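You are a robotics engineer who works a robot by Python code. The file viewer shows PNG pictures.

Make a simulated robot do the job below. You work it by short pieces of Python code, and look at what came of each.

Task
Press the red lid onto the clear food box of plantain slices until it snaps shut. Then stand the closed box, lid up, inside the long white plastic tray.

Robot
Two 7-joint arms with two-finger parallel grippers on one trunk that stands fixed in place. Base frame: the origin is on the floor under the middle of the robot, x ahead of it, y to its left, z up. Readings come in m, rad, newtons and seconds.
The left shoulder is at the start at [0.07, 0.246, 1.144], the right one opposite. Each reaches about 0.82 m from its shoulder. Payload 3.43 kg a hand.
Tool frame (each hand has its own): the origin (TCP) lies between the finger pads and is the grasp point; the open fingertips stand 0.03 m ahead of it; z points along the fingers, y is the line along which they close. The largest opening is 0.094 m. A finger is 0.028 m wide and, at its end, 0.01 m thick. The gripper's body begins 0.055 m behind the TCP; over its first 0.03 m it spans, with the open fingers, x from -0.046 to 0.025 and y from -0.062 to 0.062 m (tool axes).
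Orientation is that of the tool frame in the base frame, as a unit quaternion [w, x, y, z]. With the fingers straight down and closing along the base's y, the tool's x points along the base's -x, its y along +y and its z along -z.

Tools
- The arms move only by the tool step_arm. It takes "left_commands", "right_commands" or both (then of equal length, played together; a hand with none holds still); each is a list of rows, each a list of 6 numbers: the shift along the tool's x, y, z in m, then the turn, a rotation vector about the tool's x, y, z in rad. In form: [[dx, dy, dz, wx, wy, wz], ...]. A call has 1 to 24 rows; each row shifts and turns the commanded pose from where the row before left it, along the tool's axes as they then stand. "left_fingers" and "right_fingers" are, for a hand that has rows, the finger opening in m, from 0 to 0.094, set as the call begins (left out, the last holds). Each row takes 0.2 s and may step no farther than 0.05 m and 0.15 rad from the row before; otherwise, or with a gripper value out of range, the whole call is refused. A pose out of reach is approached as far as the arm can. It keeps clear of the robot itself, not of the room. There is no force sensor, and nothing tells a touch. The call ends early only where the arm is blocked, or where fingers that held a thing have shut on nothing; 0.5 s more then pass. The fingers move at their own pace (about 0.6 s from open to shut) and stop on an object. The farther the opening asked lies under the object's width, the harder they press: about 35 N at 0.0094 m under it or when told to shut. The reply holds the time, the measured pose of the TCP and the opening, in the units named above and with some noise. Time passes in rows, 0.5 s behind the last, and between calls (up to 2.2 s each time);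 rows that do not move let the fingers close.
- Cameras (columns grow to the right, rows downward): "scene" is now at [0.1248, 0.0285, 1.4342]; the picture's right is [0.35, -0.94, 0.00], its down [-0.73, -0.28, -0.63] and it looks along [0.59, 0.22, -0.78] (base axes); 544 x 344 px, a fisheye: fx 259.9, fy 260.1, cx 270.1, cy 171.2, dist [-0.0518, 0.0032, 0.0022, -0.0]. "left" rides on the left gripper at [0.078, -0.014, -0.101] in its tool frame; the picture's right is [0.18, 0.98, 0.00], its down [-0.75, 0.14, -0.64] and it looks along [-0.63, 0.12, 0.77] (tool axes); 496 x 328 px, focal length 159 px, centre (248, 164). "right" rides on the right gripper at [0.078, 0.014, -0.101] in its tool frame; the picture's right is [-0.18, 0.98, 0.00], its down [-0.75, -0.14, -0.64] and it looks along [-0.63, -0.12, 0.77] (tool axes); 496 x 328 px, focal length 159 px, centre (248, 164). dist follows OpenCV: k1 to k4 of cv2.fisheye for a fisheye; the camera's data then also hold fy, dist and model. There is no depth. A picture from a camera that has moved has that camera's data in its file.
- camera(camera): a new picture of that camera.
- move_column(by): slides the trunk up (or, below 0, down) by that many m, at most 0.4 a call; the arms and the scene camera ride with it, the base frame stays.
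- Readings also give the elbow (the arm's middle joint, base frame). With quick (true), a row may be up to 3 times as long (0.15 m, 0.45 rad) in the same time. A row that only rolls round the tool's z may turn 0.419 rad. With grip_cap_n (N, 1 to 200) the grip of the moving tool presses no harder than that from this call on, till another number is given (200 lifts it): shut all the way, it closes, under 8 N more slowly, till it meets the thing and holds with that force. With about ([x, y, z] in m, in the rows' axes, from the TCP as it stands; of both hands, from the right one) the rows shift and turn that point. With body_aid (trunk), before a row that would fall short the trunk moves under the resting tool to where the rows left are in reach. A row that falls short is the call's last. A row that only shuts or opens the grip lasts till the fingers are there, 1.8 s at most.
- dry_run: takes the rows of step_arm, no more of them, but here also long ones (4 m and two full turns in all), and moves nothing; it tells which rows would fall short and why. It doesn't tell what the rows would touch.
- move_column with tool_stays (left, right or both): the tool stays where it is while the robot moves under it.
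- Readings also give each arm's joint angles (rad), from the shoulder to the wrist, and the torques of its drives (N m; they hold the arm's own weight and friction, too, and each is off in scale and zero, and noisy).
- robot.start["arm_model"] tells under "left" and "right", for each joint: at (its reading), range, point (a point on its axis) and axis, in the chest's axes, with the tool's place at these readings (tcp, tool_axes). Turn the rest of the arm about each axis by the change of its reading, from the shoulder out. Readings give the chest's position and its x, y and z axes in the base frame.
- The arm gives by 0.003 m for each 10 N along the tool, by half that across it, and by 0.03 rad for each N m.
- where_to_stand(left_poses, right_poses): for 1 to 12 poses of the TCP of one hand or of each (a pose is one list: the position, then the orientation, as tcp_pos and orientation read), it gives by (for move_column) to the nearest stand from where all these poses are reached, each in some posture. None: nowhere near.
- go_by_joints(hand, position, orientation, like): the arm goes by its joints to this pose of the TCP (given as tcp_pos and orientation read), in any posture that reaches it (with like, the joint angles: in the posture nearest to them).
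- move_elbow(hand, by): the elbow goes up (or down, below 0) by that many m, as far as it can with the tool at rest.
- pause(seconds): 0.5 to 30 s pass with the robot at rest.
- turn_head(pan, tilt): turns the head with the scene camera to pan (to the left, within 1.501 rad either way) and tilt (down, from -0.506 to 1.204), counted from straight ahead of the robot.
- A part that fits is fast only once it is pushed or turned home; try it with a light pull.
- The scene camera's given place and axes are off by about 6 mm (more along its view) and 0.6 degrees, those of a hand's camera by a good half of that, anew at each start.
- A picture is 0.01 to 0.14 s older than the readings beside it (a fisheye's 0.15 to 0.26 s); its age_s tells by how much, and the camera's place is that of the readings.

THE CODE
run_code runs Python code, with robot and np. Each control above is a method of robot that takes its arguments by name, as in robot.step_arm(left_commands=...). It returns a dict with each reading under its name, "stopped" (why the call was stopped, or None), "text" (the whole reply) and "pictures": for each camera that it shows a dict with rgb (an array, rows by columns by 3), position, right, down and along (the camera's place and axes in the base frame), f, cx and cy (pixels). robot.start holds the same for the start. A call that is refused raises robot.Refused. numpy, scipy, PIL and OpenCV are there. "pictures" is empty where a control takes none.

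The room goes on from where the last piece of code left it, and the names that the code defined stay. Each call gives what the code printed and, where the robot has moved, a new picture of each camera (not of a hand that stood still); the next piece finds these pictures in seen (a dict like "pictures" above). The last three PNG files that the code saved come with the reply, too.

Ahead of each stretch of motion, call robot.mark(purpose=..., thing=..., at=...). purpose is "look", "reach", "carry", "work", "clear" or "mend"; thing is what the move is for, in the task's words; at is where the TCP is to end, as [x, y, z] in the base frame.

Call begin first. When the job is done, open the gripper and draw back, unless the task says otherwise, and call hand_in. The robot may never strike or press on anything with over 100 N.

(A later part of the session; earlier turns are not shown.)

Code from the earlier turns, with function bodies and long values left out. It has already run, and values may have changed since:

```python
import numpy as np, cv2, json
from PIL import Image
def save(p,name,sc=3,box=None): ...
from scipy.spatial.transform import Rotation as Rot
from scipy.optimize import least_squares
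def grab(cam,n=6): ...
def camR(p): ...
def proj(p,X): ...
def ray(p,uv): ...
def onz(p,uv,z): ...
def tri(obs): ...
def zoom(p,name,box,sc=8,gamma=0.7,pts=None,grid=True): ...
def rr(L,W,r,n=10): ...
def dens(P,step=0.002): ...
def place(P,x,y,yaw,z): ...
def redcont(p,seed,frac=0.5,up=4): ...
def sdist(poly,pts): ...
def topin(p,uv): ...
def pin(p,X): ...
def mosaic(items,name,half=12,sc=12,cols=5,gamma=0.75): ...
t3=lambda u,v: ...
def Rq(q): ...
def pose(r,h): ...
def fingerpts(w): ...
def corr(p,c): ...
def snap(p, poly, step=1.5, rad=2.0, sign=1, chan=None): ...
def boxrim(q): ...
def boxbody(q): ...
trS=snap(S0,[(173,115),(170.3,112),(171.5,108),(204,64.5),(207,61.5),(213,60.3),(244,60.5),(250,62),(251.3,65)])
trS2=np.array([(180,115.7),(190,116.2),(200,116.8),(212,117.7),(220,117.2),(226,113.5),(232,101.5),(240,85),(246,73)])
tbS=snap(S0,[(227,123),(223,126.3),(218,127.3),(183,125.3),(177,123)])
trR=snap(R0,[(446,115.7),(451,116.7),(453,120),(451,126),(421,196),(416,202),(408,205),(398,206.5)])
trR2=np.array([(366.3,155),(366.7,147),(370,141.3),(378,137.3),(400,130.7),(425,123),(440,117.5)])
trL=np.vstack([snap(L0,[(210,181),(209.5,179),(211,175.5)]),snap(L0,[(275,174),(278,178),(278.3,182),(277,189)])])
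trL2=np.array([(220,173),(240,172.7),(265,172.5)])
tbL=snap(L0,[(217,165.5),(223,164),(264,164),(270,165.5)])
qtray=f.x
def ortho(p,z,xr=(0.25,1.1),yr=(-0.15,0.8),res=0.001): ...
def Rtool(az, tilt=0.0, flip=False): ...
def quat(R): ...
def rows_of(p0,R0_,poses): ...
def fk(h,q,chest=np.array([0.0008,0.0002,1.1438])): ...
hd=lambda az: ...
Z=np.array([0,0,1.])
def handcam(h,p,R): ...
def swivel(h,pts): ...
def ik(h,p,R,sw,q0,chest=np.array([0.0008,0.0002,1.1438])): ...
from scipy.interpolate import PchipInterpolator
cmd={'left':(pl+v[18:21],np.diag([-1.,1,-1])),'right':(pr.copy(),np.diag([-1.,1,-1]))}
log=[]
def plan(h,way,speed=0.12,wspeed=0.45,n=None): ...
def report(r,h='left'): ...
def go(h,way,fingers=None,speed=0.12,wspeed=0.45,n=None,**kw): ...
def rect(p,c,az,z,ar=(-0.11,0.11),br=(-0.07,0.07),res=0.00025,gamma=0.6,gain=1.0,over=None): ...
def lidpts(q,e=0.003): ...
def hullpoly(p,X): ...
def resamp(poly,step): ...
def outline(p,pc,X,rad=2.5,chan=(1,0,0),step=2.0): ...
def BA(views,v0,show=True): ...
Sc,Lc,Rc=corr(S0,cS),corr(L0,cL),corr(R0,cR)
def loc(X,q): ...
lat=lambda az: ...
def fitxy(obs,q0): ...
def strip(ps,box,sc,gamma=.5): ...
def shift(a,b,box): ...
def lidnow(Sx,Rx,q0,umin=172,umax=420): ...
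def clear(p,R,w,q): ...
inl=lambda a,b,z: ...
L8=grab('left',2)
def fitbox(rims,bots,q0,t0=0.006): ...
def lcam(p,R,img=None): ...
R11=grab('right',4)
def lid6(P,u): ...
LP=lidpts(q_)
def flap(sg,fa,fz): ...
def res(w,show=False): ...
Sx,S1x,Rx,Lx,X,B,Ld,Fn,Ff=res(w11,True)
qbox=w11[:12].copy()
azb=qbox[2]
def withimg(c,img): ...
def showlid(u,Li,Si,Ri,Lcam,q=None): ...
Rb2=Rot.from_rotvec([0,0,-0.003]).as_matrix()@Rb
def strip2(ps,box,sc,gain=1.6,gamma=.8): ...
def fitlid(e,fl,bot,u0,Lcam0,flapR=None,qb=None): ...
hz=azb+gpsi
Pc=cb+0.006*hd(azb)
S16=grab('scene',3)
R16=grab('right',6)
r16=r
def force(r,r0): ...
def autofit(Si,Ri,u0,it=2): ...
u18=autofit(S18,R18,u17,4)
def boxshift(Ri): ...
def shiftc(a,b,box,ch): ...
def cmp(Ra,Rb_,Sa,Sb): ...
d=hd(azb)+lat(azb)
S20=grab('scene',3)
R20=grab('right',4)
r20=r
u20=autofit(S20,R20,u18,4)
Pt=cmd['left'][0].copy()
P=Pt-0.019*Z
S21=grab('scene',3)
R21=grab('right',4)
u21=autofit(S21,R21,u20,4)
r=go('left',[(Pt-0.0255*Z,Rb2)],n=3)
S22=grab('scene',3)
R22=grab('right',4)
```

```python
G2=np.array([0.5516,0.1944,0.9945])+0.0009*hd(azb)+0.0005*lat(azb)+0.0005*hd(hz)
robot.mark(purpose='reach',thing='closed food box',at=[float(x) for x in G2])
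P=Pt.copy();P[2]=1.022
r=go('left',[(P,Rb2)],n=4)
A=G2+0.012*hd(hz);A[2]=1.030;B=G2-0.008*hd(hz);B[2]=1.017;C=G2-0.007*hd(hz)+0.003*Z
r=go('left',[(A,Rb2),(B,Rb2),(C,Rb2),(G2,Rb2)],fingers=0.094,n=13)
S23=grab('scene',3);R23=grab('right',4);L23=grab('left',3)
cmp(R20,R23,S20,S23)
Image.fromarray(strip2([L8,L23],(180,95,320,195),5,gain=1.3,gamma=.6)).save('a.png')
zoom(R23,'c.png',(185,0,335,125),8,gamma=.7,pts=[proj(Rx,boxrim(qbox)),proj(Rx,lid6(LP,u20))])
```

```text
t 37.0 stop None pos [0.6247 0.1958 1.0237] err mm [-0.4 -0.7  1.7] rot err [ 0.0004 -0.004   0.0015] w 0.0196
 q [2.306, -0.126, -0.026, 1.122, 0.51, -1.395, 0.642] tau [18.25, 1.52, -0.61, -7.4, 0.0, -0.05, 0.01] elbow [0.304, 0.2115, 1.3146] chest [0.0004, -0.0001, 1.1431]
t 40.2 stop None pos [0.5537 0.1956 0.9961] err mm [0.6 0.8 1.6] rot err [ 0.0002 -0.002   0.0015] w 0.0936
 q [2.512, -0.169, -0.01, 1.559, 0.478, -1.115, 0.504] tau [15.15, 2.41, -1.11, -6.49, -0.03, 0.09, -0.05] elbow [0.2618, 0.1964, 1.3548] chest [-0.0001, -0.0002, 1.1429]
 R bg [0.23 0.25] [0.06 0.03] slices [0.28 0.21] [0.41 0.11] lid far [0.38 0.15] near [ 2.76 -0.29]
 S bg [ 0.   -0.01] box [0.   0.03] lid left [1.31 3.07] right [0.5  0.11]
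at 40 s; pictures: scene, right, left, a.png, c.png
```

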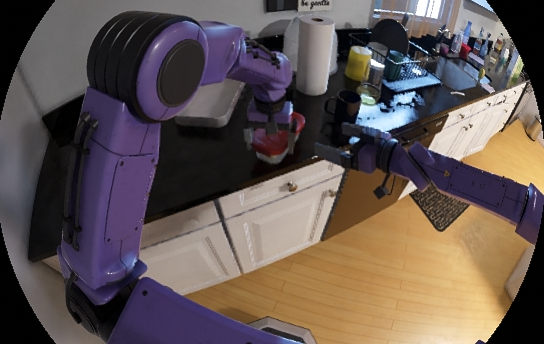

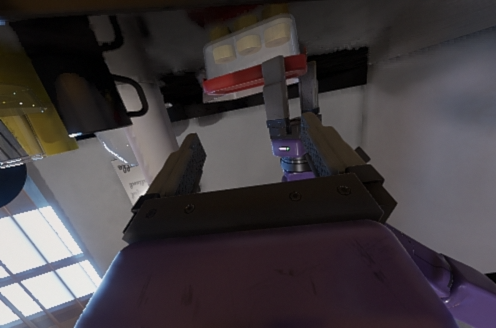

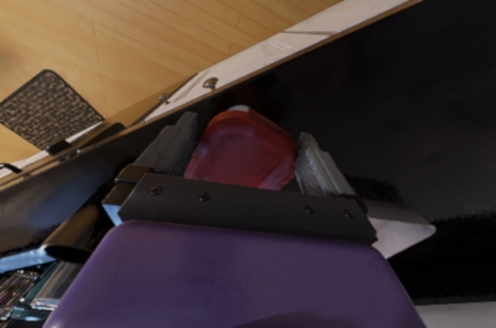

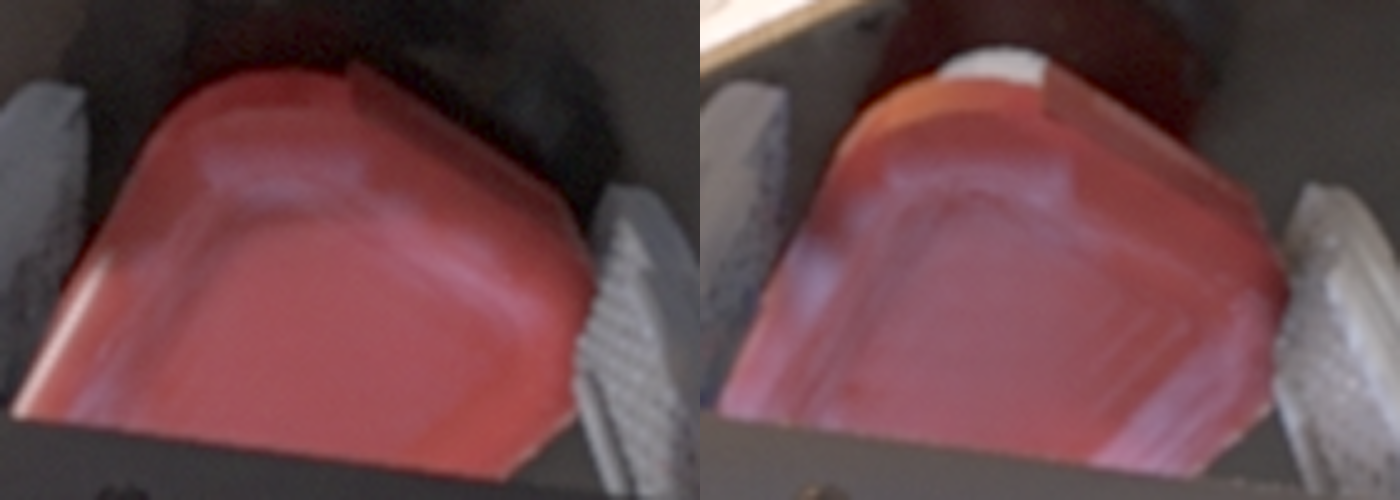

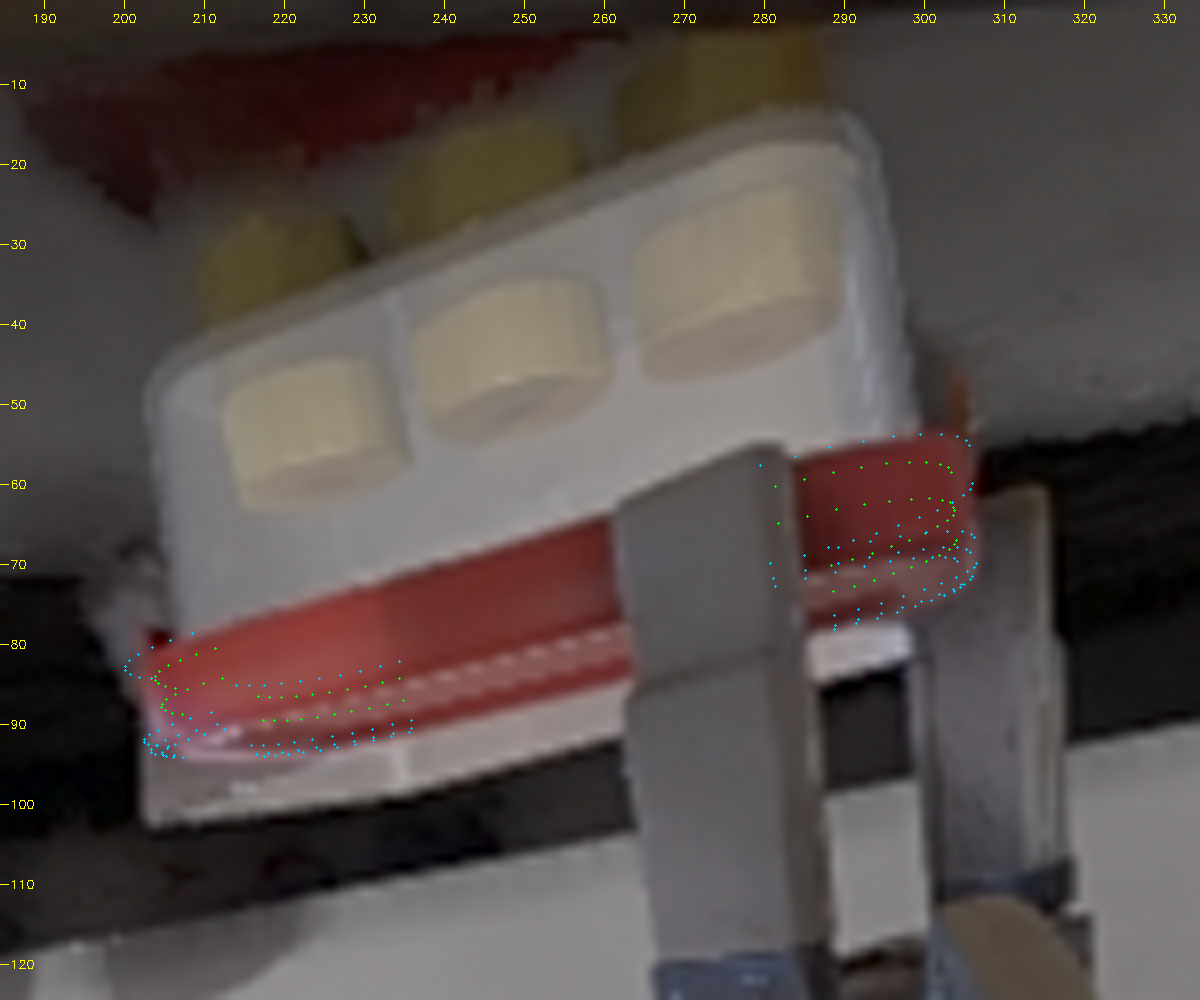

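```python
r=go('left',[(G2,Rb2)],fingers=0.078,n=1,grip_cap_n=22)
L24=grab('left',2);R24=grab('right',3)
robot.mark(purpose='work',thing='red lid',at=[float(x) for x in G2+0.016*Z])
r=go('left',[(G2+0.016*Z,Rb2)],n=5)
S25=grab('scene',3);R25=grab('right',4);L25=grab('left',3);r25=r
q=qbox.copy();q[3]+=.016;q[8]+=.016;u=u20.copy();u[2]+=.016
Image.fromarray(strip2([L24,L25],(180,95,320,195),5,gain=1.3,gamma=.6)).save('a.png')
zoom(R25,'c.png',(185,0,335,125),8,gamma=.7,pts=[proj(Rx,boxbody(q)[:40]),proj(Rx,lid6(LP,u))])
```

```text
t 41.0 stop None pos [0.5539 0.1957 0.9958] err mm [0.8 0.9 1.3] rot err [ 0.0002 -0.002   0.0015] w 0.09
 q [2.51, -0.169, -0.01, 1.559, 0.478, -1.115, 0.504] tau [15.33, 2.32, -1.18, -6.9, 0.0, 0.03, 0.02] elbow [0.2618, 0.1964, 1.3548] chest [-0.0001, -0.0002, 1.1429]
t 42.7 stop None pos [0.5525 0.1947 1.0116] err mm [-0.6 -0.1  1.1] rot err [-0.002  -0.0002 -0.0005] w 0.0893
 q [2.538, -0.166, -0.007, 1.55, 0.487, -1.162, 0.525] tau [15.78, 1.85, -1.13, -7.31, 0.03, -0.01, 0.02] elbow [0.2571, 0.1979, 1.3633] chest [0.0002, -0.0001, 1.1429]
at 43 s; pictures: scene, left, a.png, c.png
```

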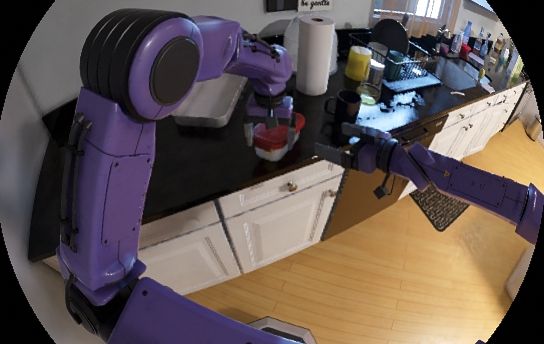

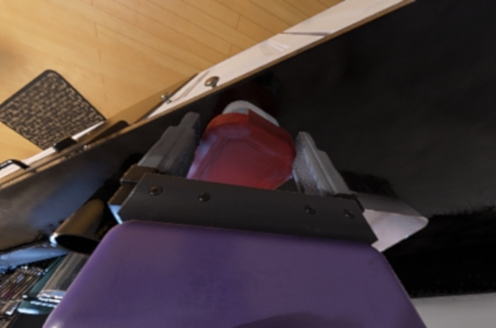

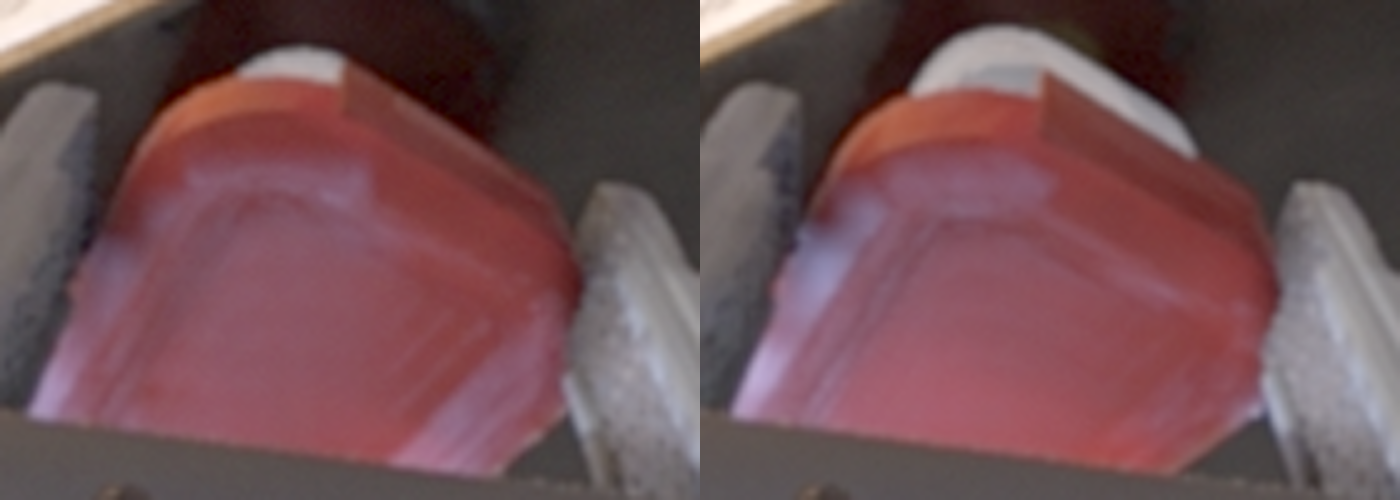

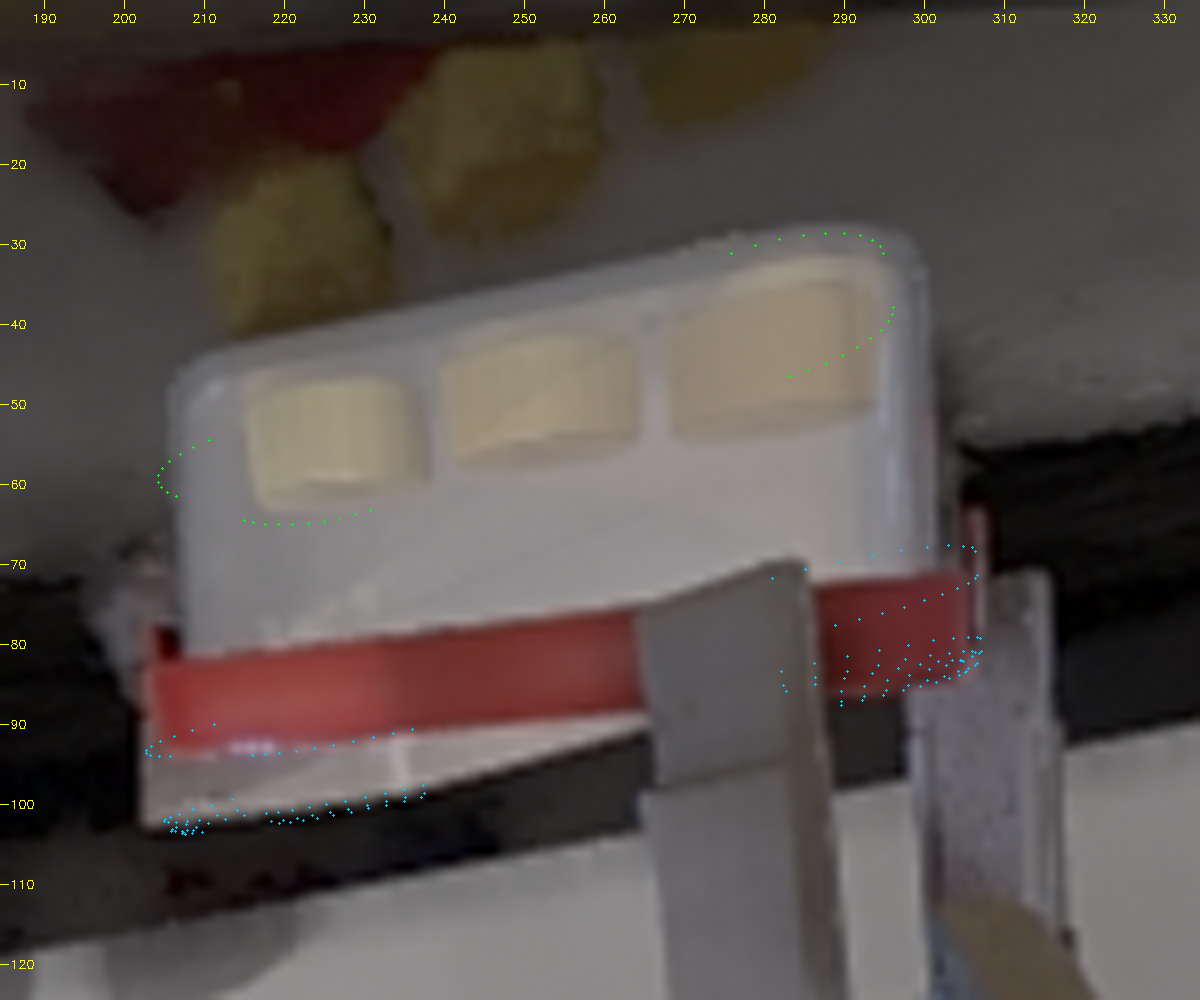

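```python
robot.mark(purpose='work',thing='closed food box',at=[float(x) for x in G2])
r=go('left',[(G2+0.0002*Z,Rb2)],n=4)
P=G2-0.012*hd(hz)+0.004*Z
robot.mark(purpose='clear',thing='closed food box',at=[float(x) for x in P])
ps=[cmd['left']]+plan('left',[(P,Rb2)],n=2)
r=robot.step_arm(left_commands=rows_of(*cmd['left'],ps),left_fingers=0.094);cmd['left']=ps[-1];log.append((cmd['left'],r));report(r)
S26=grab('scene',3);R26=grab('right',4);L26=grab('left',3);r26=r
cmp(R23,R26,S23,S26)
zoom(R26,'c.png',(185,0,335,125),8,gamma=.7,pts=[proj(Rx,boxbody(qbox)[:40]),proj(Rx,lid6(LP,u20))])
```

```text
t 44.3 stop None pos [0.5526 0.1944 0.9953] err mm [-0.5 -0.4  0.6] rot err [0.     0.     0.0015] w 0.0882
 q [2.51, -0.168, -0.009, 1.557, 0.476, -1.117, 0.508] tau [15.98, 1.58, -0.89, -6.2, 0.0, 0.07, 0.03] elbow [0.2641, 0.1989, 1.3551] chest [-0.0001, -0.0001, 1.1429]
t 45.6 stop None pos [0.5414 0.192  0.9992] err mm [ 0.1 -0.3  0.7] rot err [ 0.0002 -0.002   0.0015] w 0.0942
 q [2.552, -0.175, 0.002, 1.613, 0.475, -1.098, 0.504] tau [15.69, 1.73, -0.87, -6.2, 0.02, 0.01, 0.02] elbow [0.252, 0.1966, 1.3633] chest [-0.0001, -0.0012, 1.142]
 R bg [-0.12 -0.09] [-0.07 -0.  ] slices [-1.39  0.53] [-1.84  0.63] lid far [-1.36  0.39] near [-0.65  0.36]
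 S bg [ 0.   -0.01] box [ 0.27 -0.46] lid left [-0.86  1.08] right [ 0.36 -0.16]
at 46 s; pictures: scene, left, c.png
```

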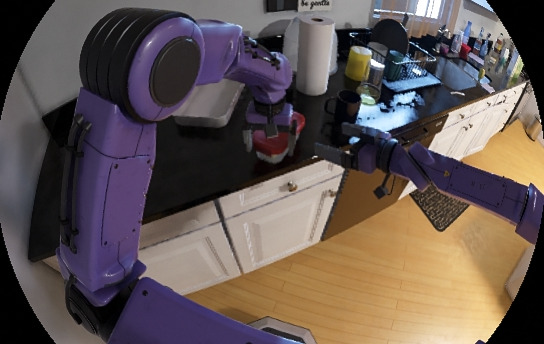

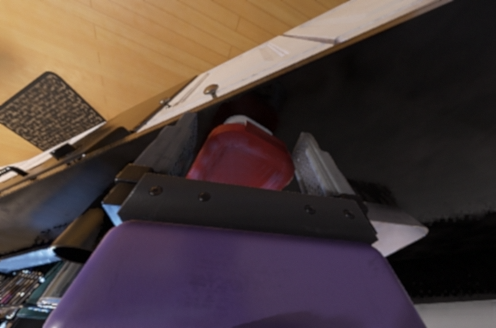

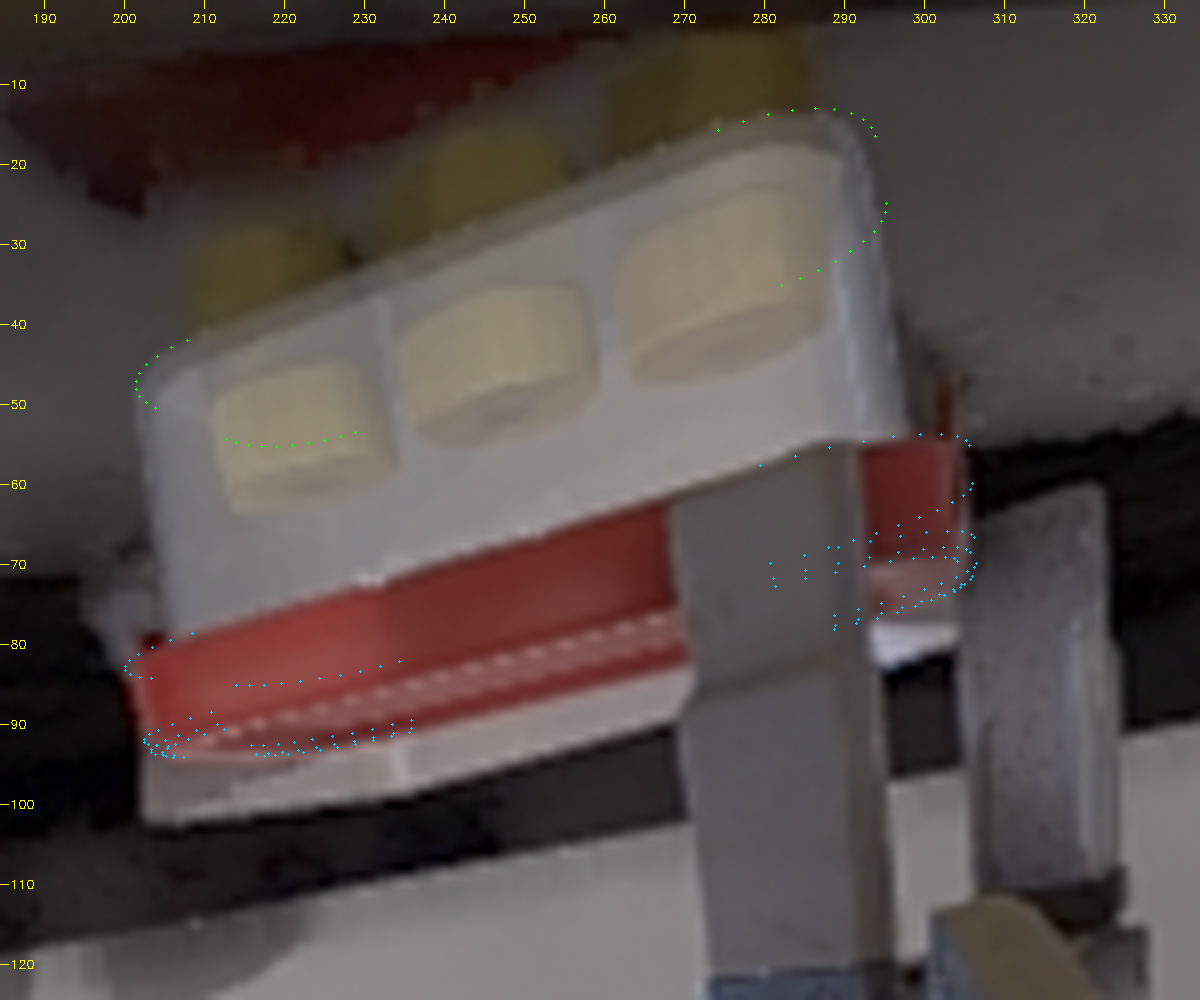

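```python
trR3=snap(R11,[(306,79),(250,93.5),(235,99.5),(205,102.8)],rad=2.5)
def res(q):
    x,y,yaw,zt,L,W,r,zc,Lb,Wb,rb=q
    X=place(rr(L,W,r),x,y,yaw,zt);X2=place(rr(L-.003,W-.003,r),x,y,yaw,zt);B=place(rr(Lb,Wb,rb),x,y,yaw,zc+.001)
    return np.concatenate([sdist(pin(p,X),topin(p,c))/.3 for p,c in((Sc,trS),(Rc,trR),(Lc,trL),(Rx,trR3))]+[sdist(pin(p,X2),topin(p,c))/.3 for p,c in((Sc,trS2),(Rc,trR2),(Lc,trL2))]+[sdist(pin(p,B),topin(p,c))/.3 for p,c in((Sc,tbS),(Lc,tbL))]+[[(zc-.9185)/.0002]])
f=least_squares(res,qtray,x_scale=0.01,loss='soft_l1');qtray=f.x;print(qtray,np.degrees(qtray[2]),np.median(np.abs(f.fun))*.3)
zc=0.9185;azt=qtray[2];ct=np.array([qtray[0],qtray[1],zc])
azb2=azb+0.006;cb2=np.array([qbox[0],qbox[1],zc])+0.003*hd(azb)+0.001*lat(azb)
th=np.radians(32);tl=np.pi/2-th
def bodygrip(c,az,back=0,up=0):
    R=Rtool(az,tl);low=c-0.050*hd(az)+0.004*Z      # lower fingertip corner
    return low+0.014*R[:,0]-0.0305*R[:,2]-back*hd(az)+up*Z,R
Gb=bodygrip(cb2,azb2);print('grip',Gb[0],loc(Gb[0],np.r_[cb2[:2],azb2]))
chest=np.array(r26['chest position'])
seq=[bodygrip(cb2,azb2,.045,.10),bodygrip(cb2,azb2,.04,.02),Gb,bodygrip(cb2,azb2,0,.08),bodygrip((cb2+ct)/2,(azb2+azt)/2,0,.08),bodygrip(ct,azt,0,.08),bodygrip(ct,azt,0,.002),bodygrip(ct,azt,.05,.035),bodygrip(ct,azt,.12,.15)]
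for sw in(10,25,40,55):
    q=np.array([2.55,.3,.1,2.3,-.3,.7,2.5]);print(sw)
    for p,R in seq:
        q,e=ik('left',p,R,np.radians(sw),q,chest);print('  ',np.round(p,3),np.round(q,2),round(e,4),np.round(fk('left',q)[2][3],2))
```

```text
[0.783  0.497  0.203  0.9683 0.3786 0.1975 0.0334 0.9187 0.3567 0.1766 0.0278] 11.630258509148614 0.2079552609928186
grip [0.5517 0.2074 0.9505] [[-0.0684  0.      0.9505]]
10
   [0.507 0.215 1.051] [ 2.96  0.17  0.04  2.42 -0.22  0.52  2.86] 0.0 [0.15 0.29 1.42]
   [0.512 0.214 0.971] [ 2.65  0.16  0.05  2.37 -0.34  0.82  2.77] 0.0 [0.23 0.29 1.38]
   [0.552 0.207 0.951] [ 2.51  0.15  0.09  2.21 -0.31  0.79  2.78] 0.0 [0.26 0.29 1.36]
   [0.552 0.207 1.031] [ 2.78  0.15  0.08  2.26 -0.2   0.54  2.84] 0.0 [0.2  0.29 1.4 ]
   [0.633 0.345 1.031] [ 2.62  0.27 -0.12  1.9  -0.41  0.36  3.09] 0.0 [0.23 0.33 1.37]
   [0.716 0.483 1.031] [ 2.33  0.42 -0.14  1.32 -1.07  0.1   3.9 ] 0.0 [0.28 0.37 1.3 ]
   [0.716 0.483 0.953] [ 2.14  0.45 -0.08  1.28 -0.58  0.22  3.34] 0.0 [0.3  0.38 1.26]
   [0.667 0.473 0.986] [ 2.38  0.43 -0.19  1.57 -0.49  0.31  3.19] 0.0 [0.27 0.37 1.31]
   [0.598 0.459 1.101] [ 2.84  0.31 -0.35  1.88 -0.74  0.18  3.52] 0.0 [0.18 0.34 1.4 ]
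25
   [0.507 0.215 1.051] [2.94 0.42 0.11 2.42 0.11 0.54 2.34] 0.0 [0.15 0.36 1.4 ]
   [0.512 0.214 0.971] [ 2.63  0.42  0.12  2.37 -0.2   0.81  2.42] 0.0 [0.23 0.36 1.36]
   [0.552 0.207 0.951] [ 2.48  0.39  0.18  2.21 -0.18  0.78  2.43] 0.0 [0.26 0.35 1.34]
   [0.552 0.207 1.031] [2.75 0.4  0.18 2.26 0.09 0.56 2.35] 0.0 [0.2  0.35 1.38]
   [0.633 0.345 1.031] [2.63 0.5  0.01 1.9  0.07 0.34 2.42] 0.0 [0.22 0.38 1.35]
   [0.716 0.483 1.031] [2.33 0.59 0.06 1.32 0.99 0.09 1.64] 0.0 [0.27 0.41 1.29]
   [0.716 0.483 0.953] [2.14 0.62 0.13 1.28 0.04 0.18 2.51] 0.0 [0.29 0.41 1.25]
   [0.667 0.473 0.986] [ 2.41  0.63 -0.03  1.57  0.01  0.27  2.5 ] 0.0 [0.25 0.42 1.3 ]
   [0.598 0.459 1.101] [ 2.91  0.53 -0.24  1.88  0.56  0.16  2.04] 0.0 [0.16 0.4  1.38]
40
   [0.507 0.215 1.051] [2.9  0.68 0.18 2.42 0.34 0.64 1.87] 0.0 [0.15 0.42 1.36]
   [0.512 0.214 0.971] [ 2.58  0.67  0.21  2.37 -0.07  0.83  2.07] 0.0 [0.22 0.42 1.32]
   [0.552 0.207 0.951] [ 2.41  0.63  0.31  2.21 -0.07  0.8   2.08] 0.0 [0.25 0.41 1.3 ]
   [0.552 0.207 1.031] [2.68 0.64 0.29 2.26 0.29 0.64 1.9 ] 0.0 [0.2  0.41 1.34]
   [0.633 0.345 1.031] [2.61 0.72 0.16 1.9  0.43 0.42 1.81] 0.0 [0.21 0.43 1.32]
   [0.716 0.483 1.031] [2.3  0.75 0.28 1.32 1.17 0.25 1.15] 0.0 [0.25 0.44 1.27]
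   [0.716 0.483 0.953] [2.09 0.78 0.36 1.27 0.56 0.24 1.73] 0.0 [0.27 0.44 1.23]
   [0.667 0.473 0.986] [2.39 0.83 0.16 1.57 0.43 0.33 1.83] 0.0 [0.23 0.46 1.27]
   [0.598 0.459 1.101] [ 2.96  0.75 -0.14  1.88  0.96  0.34  1.37] 0.0 [0.14 0.45 1.35]
55
   [0.507 0.215 1.051] [2.81 0.93 0.3  2.42 0.44 0.79 1.5 ] 0.0 [0.16 0.47 1.31]
   [0.512 0.214 0.971] [2.48 0.91 0.34 2.37 0.03 0.89 1.72] 0.0 [0.21 0.47 1.27]
   [0.552 0.207 0.951] [2.28 0.86 0.48 2.21 0.02 0.85 1.74] 0.0 [0.24 0.46 1.25]
   [0.552 0.207 1.031] [2.56 0.88 0.46 2.26 0.39 0.77 1.53] 0.0 [0.2  0.46 1.29]
   [0.633 0.345 1.031] [2.53 0.94 0.35 1.9  0.59 0.56 1.38] 0.0 [0.2  0.47 1.27]
   [0.716 0.483 1.031] [2.2  0.91 0.55 1.32 1.09 0.41 0.93] 0.0 [0.24 0.47 1.23]
   [0.716 0.483 0.953] [1.96 0.92 0.66 1.28 0.73 0.36 1.27] 0.0 [0.25 0.47 1.19]
   [0.667 0.473 0.986] [2.3  1.01 0.4  1.57 0.6  0.45 1.37] 0.0 [0.21 0.49 1.23]
   [0.598 0.459 1.101] [ 2.99  0.97 -0.02  1.88  0.97  0.54  1.06] 0.0 [0.13 0.49 1.3 ]
at 46 s; pictures: none, as the robot has not moved
```

```python
qn=np.array(r26['left_joint angles']);swn=swivel('left',fk('left',qn)[2]);print(np.degrees(swn))
Pup=cmd['left'][0]+0.06*Z-0.015*hd(azb)
qa,_=ik('left',Pup,Rb2,swn,qn,chest)
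Pre=bodygrip(cb2,azb2,.045,.065)
qb,_=ik('left',*Pre,np.radians(35),np.array([2.8,.6,.15,2.4,.1,.6,2.1]),chest)
def boxpts(xr,yr,zr,n=4):return np.array(np.meshgrid(np.linspace(*xr,n),np.linspace(*yr,n),np.linspace(*zr,n))).reshape(3,-1).T
def handpts(sy):return np.vstack([boxpts((-.014,.014),(.047,.06),(-.055,.03)),boxpts((-.014,.014),(-.06,-.047),(-.055,.03)),boxpts((-.046,.03),(-.062,.062),(-.13,-.055),6),boxpts((.06,.115),(sy*.014-.025,sy*.014+.025),(-.135,-.085))])
from scipy.spatial import cKDTree
HL=handpts(-1);TR=cKDTree(handpts(1)@cmd['right'][1].T+cmd['right'][0]);TB=cKDTree(np.vstack([place(boxpts((-.087,.087),(-.05,.05),(0,0),20)[:,:2],cb2[0],cb2[1],azb2,z) for z in(.985,.97)]))
jp=[]
for t in np.linspace(0,1,11):
    p,R,pts=fk('left',qa+(qb-qa)*t,chest);X=HL@R.T+p;jp.append((p,R))
    print(round(t,1),np.round(p,3),'z',np.round(R[:,2],2),'x',np.round(R[:,0],2),'right',round(TR.query(X)[0].min(),3),'box',round(TB.query(X)[0].min(),3))
rest=seq[1:]
print(robot.dry_run(left_commands=rows_of(*cmd['left'],jp+rest))['text'])
jp2=[(Pup+(Pre[0]-Pup)*t,R) for t,(p,R) in zip(np.linspace(0,1,11),jp)]
print(robot.dry_run(left_commands=rows_of(*cmd['left'],jp2+rest))['text'],[round(TR.query(HL@R.T+p)[0].min(),3) for p,R in jp2])
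```

```text
-8.283066061336603
0.0 [0.527 0.195 1.058] z [-0.  0. -1.] x [-0.98 -0.21 -0.  ] right 0.052 box 0.044
0.1 [0.532 0.199 1.043] z [ 0.09 -0.08 -0.99] x [-0.89 -0.46 -0.04] right 0.067 box 0.027
0.2 [0.537 0.202 1.03 ] z [ 0.19 -0.14 -0.97] x [-0.74 -0.68 -0.04] right 0.078 box 0.017
0.3 [0.54  0.204 1.019] z [ 0.28 -0.19 -0.94] x [-0.54 -0.84  0.01] right 0.064 box 0.019
0.4 [0.542 0.206 1.011] z [ 0.38 -0.23 -0.9 ] x [-0.32 -0.94  0.1 ] right 0.061 box 0.018
0.5 [0.542 0.207 1.006] z [ 0.47 -0.25 -0.84] x [-0.09 -0.97  0.23] right 0.06 box 0.015
0.6 [0.54  0.208 1.003] z [ 0.56 -0.25 -0.79] x [ 0.12 -0.92  0.38] right 0.064 box 0.011
0.7 [0.535 0.209 1.003] z [ 0.64 -0.24 -0.72] x [ 0.3  -0.79  0.53] right 0.08 box 0.003
0.8 [0.528 0.211 1.005] z [ 0.72 -0.22 -0.66] x [ 0.43 -0.6   0.67] right 0.087 box 0.002
0.9 [0.519 0.212 1.009] z [ 0.78 -0.19 -0.59] x [ 0.51 -0.36  0.78] right 0.08 box 0.003
1.0 [0.507 0.215 1.016] z [ 0.84 -0.14 -0.53] x [ 0.52 -0.09  0.85] right 0.077 box 0.009
every row is in reach
every row is in reach [np.float64(0.052), np.float64(0.061), np.float64(0.074), np.float64(0.083), np.float64(0.087), np.float64(0.093), np.float64(0.096), np.float64(0.094), np.float64(0.084), np.float64(0.079), np.float64(0.077)]
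at 46 s; pictures: scene
```

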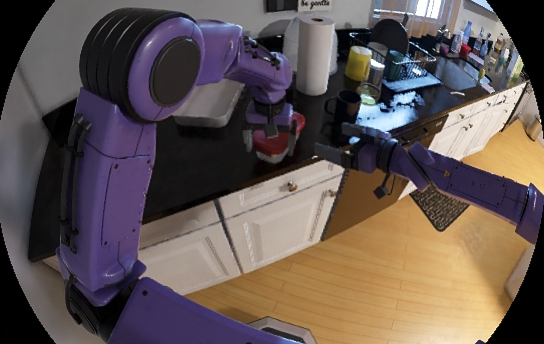

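```python
from scipy.spatial.transform import Slerp
Pre=bodygrip(cb2,azb2,.05,.04)
Rs=[R for p,R in jp];Rs[0]=Rb2;Rs[-1]=Pre[1]
ang=np.r_[0,np.cumsum([np.linalg.norm(Rot.from_matrix(a.T@b).as_rotvec()) for a,b in zip(Rs[:-1],Rs[1:])])]
sl=Slerp(ang/ang[-1],Rot.from_matrix(np.array(Rs)))
wt=np.r_[0,.12,.5,.85,np.ones(18),.7,.35];tt=np.clip(np.cumsum(wt)/wt.sum(),0,1)
p0=cmd['left'][0]
pp=PchipInterpolator([0,1,4,10,17,24],np.array([p0,p0+[-.003,0,.009],[0.522,0.198,1.045],[0.505,0.215,1.055],[0.500,0.218,1.03],Pre[0]]))(np.arange(1,25))
arc=[(p,sl(t).as_matrix()) for p,t in zip(pp,tt)]
rows=rows_of(*cmd['left'],arc);print(ang[-1],np.linalg.norm(np.array(rows)[:,3:],axis=1).max())
print('right',[int(1000*TR.query(HL@R.T+p)[0].min()) for p,R in arc])
TB=cKDTree(np.vstack([place(dens(rr(.174-d,.099-d,max(.031-d/2,.002))),cb2[0],cb2[1],azb2,z) for z in np.arange(.92,.986,.005) for d in(0,.02,.04,.06)]))
print('box',[int(1000*TB.query(HL@R.T+p)[0].min()) for p,R in arc])
print(robot.dry_run(left_commands=rows)['text'])
print(robot.dry_run(left_commands=rows_of(*cmd['left'],arc[1::2]+seq[2:]))['text'])
```

```text
2.85705870936922 0.13923288057359628
right [43, 46, 54, 58, 63, 70, 79, 87, 95, 101, 104, 109, 111, 111, 112, 108, 102, 96, 91, 88, 86, 85, 84, 85]
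box [2, 7, 23, 34, 39, 44, 49, 54, 58, 60, 60, 60, 57, 53, 48, 42, 36, 30, 24, 19, 17, 14, 13, 10]
every row is in reach
every row is in reach
at 46 s; pictures: scene
```

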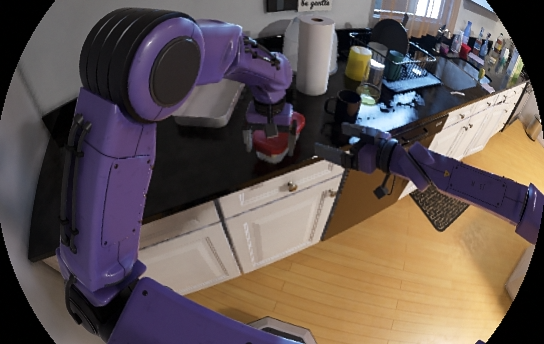

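```python
Pre=bodygrip(cb2,azb2,.056,.04)
pp=PchipInterpolator([0,1,4,10,17,24],np.array([p0,p0+[-.003,0,.009],[0.522,0.198,1.045],[0.503,0.215,1.055],[0.496,0.218,1.033],Pre[0]]))(np.arange(1,25))
arc=[(p,sl(t).as_matrix()) for p,t in zip(pp,tt)];rows=rows_of(*cmd['left'],arc)
t1=robot.dry_run(left_commands=rows)['text'];t2=robot.dry_run(left_commands=rows_of(*cmd['left'],arc[1::2]+seq[2:]))['text'];print(t1,t2)
if t1.startswith('every') and t2.startswith('every'):
    robot.mark(purpose='reach',thing='closed food box',at=[float(x) for x in Gb[0]])
    r=robot.step_arm(left_commands=rows);cmd['left']=arc[-1];log.append((cmd['left'],r));report(r);r27=r
    if r['stopped']:print(r['text'])
    S27=grab('scene',3);R27=grab('right',4);L27=grab('left',4)
    qb2=qbox.copy();qb2[:2]=cb2[:2];qb2[2]=azb2;u=np.r_[cb2[:2],0.9679,azb2,0,0]
    Lq=lcam(*pose(r,'left'),L27)
    zoom(L27,'a.png',(160,70,340,200),7,gamma=.6,pts=[proj(Lq,boxbody(qb2)),proj(Lq,np.vstack([lid6(LP,u),lid6(flap(-1,.0858,-.0069),u)]))])
```

```text
left hand would fall short: row 23, 24 (row 23: the arm would meet the robot's body; short by 0.006 m and 0.087 rad; another posture of the arm reaches the last pose; with body_aid the robot looks for a place from which the rows are in reach) left hand would fall short: row 12, 13, 14 (row 12: the arm would meet the robot's body; short by 0.013 m and 0.14 rad; another posture of the arm reaches the last pose; with body_aid the robot looks for a place from which the rows are in reach)
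at 46 s; pictures: scene
```

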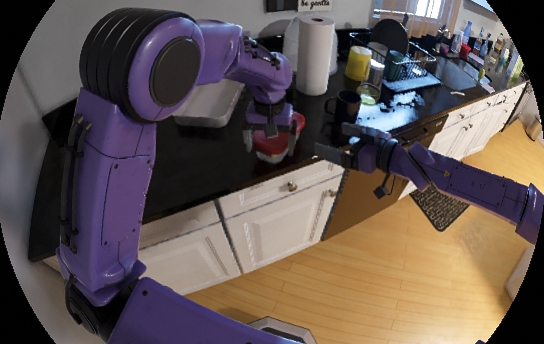

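```python
def mkarc(back,up,x10,x17,z17,Rend=None):
    Pre=bodygrip(cb2,azb2,back,up)
    pp=PchipInterpolator([0,1,4,10,17,24],np.array([p0,p0+[-.003,0,.009],[0.526,0.198,1.045],[x10,0.212,1.06],[x17,0.216,z17],Pre[0]]))(np.arange(1,25))
    return [(p,sl(t).as_matrix()) for p,t in zip(pp,tt)]
for a in((.056,.04,.503,.496,1.033),(.056,.04,.515,.512,1.045),(.053,.04,.505,.50,1.03),(.05,.04,.515,.512,1.045),(.04,.075,.52,.515,1.05),(.03,.085,.525,.522,1.055),(.065,.04,.515,.512,1.045)):
    arc=mkarc(*a);print(a,robot.dry_run(left_commands=rows_of(*cmd['left'],arc))['text'][:130])
```

```text
(0.056, 0.04, 0.503, 0.496, 1.033) left hand would fall short: row 23, 24 (row 23: the arm would meet the robot's body; short by 0.006 m and 0.087 rad; another postu
(0.056, 0.04, 0.515, 0.512, 1.045) every row is in reach
(0.053, 0.04, 0.505, 0.5, 1.03) every row is in reach
(0.05, 0.04, 0.515, 0.512, 1.045) every row is in reach
(0.04, 0.075, 0.52, 0.515, 1.05) every row is in reach
(0.03, 0.085, 0.525, 0.522, 1.055) every row is in reach
(0.065, 0.04, 0.515, 0.512, 1.045) every row is in reach
at 46 s; pictures: scene
```

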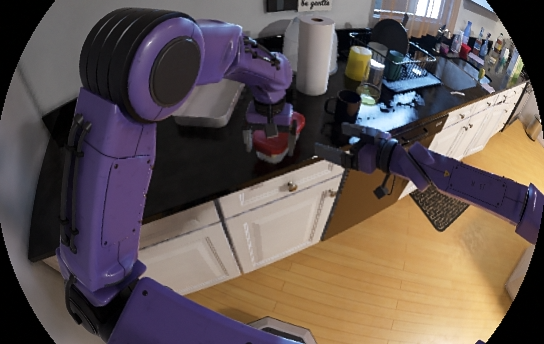

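```python
arc=mkarc(.056,.04,.515,.512,1.045);rows=rows_of(*cmd['left'],arc)
cr=[int(1000*TR.query(HL@R.T+p)[0].min()) for p,R in arc];cx=[int(1000*TB.query(HL@R.T+p)[0].min()) for p,R in arc];print(cr,cx)
t2=robot.dry_run(left_commands=rows_of(*cmd['left'],arc[1::2]+seq[2:]))['text'];print(t2)
if t2.startswith('every') and min(cx[2:])>=12 and min(cr)>=40:
    robot.mark(purpose='reach',thing='closed food box',at=[float(x) for x in Gb[0]])
    r=robot.step_arm(left_commands=rows);cmd['left']=arc[-1];log.append((cmd['left'],r));report(r);r27=r
    if r['stopped']:print(r['text'])
    S27=grab('scene',3);R27=grab('right',4);L27=grab('left',4)
    qb2=qbox.copy();qb2[:2]=cb2[:2];qb2[2]=azb2;u=np.r_[cb2[:2],0.9679,azb2,0,0]
    Lq=lcam(*pose(r,'left'),L27)
    zoom(L27,'a.png',(160,70,340,200),7,gamma=.6,pts=[proj(Lq,boxbody(qb2)),proj(Lq,np.vstack([lid6(LP,u),lid6(flap(-1,.0858,-.0069),u)]))])
```

```text
[43, 46, 55, 60, 65, 72, 80, 88, 96, 99, 104, 108, 108, 110, 106, 99, 92, 87, 84, 82, 81, 82, 84, 87] [2, 6, 22, 32, 38, 42, 47, 50, 52, 53, 53, 52, 50, 46, 43, 39, 35, 32, 29, 26, 20, 17, 15, 14]
every row is in reach
t 51.0 stop None pos [0.4962 0.2165 0.9913] err mm [-0.3 -0.5  0.8] rot err [ 0.0008 -0.0022  0.0005] w 0.0942
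 q [2.494, 1.112, 0.421, 2.445, 0.136, 0.953, 1.442] tau [10.31, -5.3, 6.17, -1.21, -0.59, -0.15, -0.05] elbow [0.1753, 0.4978, 1.2373] chest [-0.0, -0.0011, 1.1421]
at 51 s; pictures: scene, left, a.png
```

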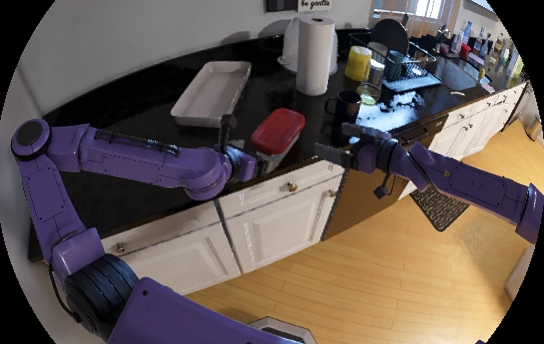

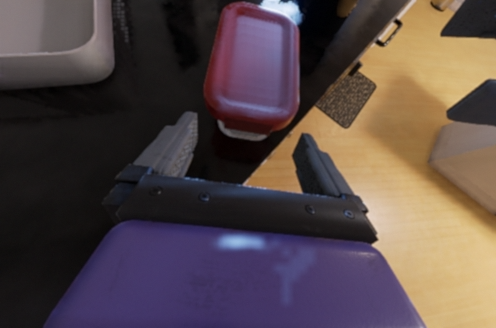

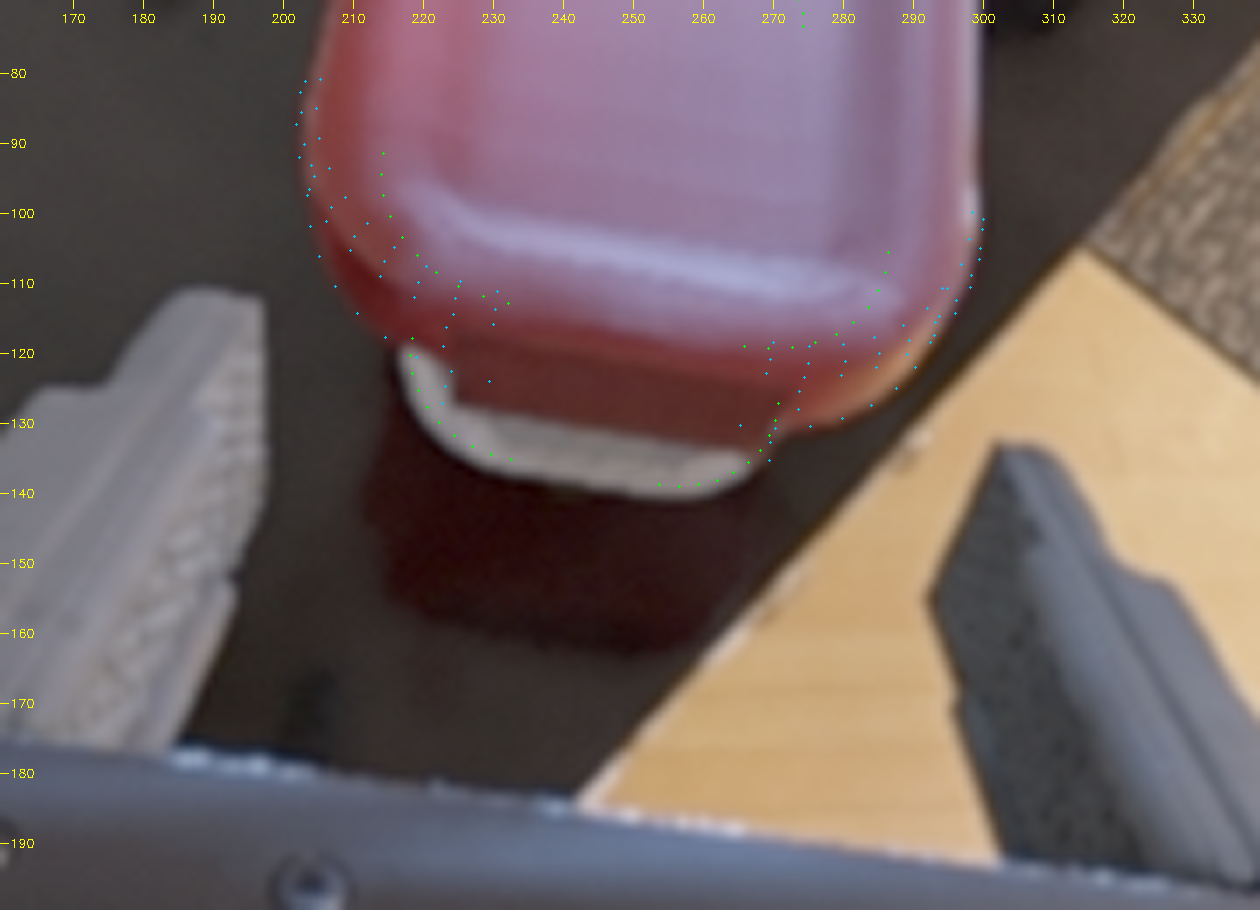

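```python
Gp=Gb[0]-0.0007*Z;Rgb=Gb[1]
r=go('left',[bodygrip(cb2,azb2,.034,.012),(Gp,Rgb)],n=9)
R28=grab('right',3);S28=grab('scene',2)
mv=shiftc(R27,R28,(208,41,236,66),(.5,.5,-1));print('box moved px',mv)
if np.abs(mv).max()<2:
    r=go('left',[(Gp,Rgb)],fingers=0.06,n=1,grip_cap_n=30)
L29=grab('left',3);R29=grab('right',3);S29=grab('scene',2);print(shiftc(R27,R29,(208,41,236,66),(.5,.5,-1)))
zoom(R29,'c.png',(185,0,365,125),7,gamma=.7)
zoom(L29,'a.png',(130,0,370,220),5,gamma=.6)
```

```text
t 53.3 stop None pos [0.5506 0.2064 0.9513] err mm [-1.1 -1.   1.5] rot err [ 0.0008 -0.0022  0.0005] w 0.0942
 q [2.204, 0.932, 0.578, 2.213, 0.044, 0.888, 1.616] tau [11.85, -2.75, 6.72, -1.28, -0.67, -0.01, 0.01] elbow [0.235, 0.4664, 1.2346] chest [0.0001, -0.0011, 1.1421]
box moved px [0.12 0.06]
t 54.3 stop None pos [0.5507 0.2067 0.951 ] err mm [-1.  -0.7  1.2] rot err [ 0.0008 -0.0022  0.0005] w 0.0783
 q [2.203, 0.932, 0.579, 2.211, 0.04, 0.888, 1.616] tau [12.36, -3.0, 6.7, -1.2, -0.52, 0.09, -0.03] elbow [0.235, 0.4664, 1.2346] chest [-0.0, -0.0011, 1.1421]
[-0.11 -0.01]
at 54 s; pictures: scene, left, c.png, a.png
```

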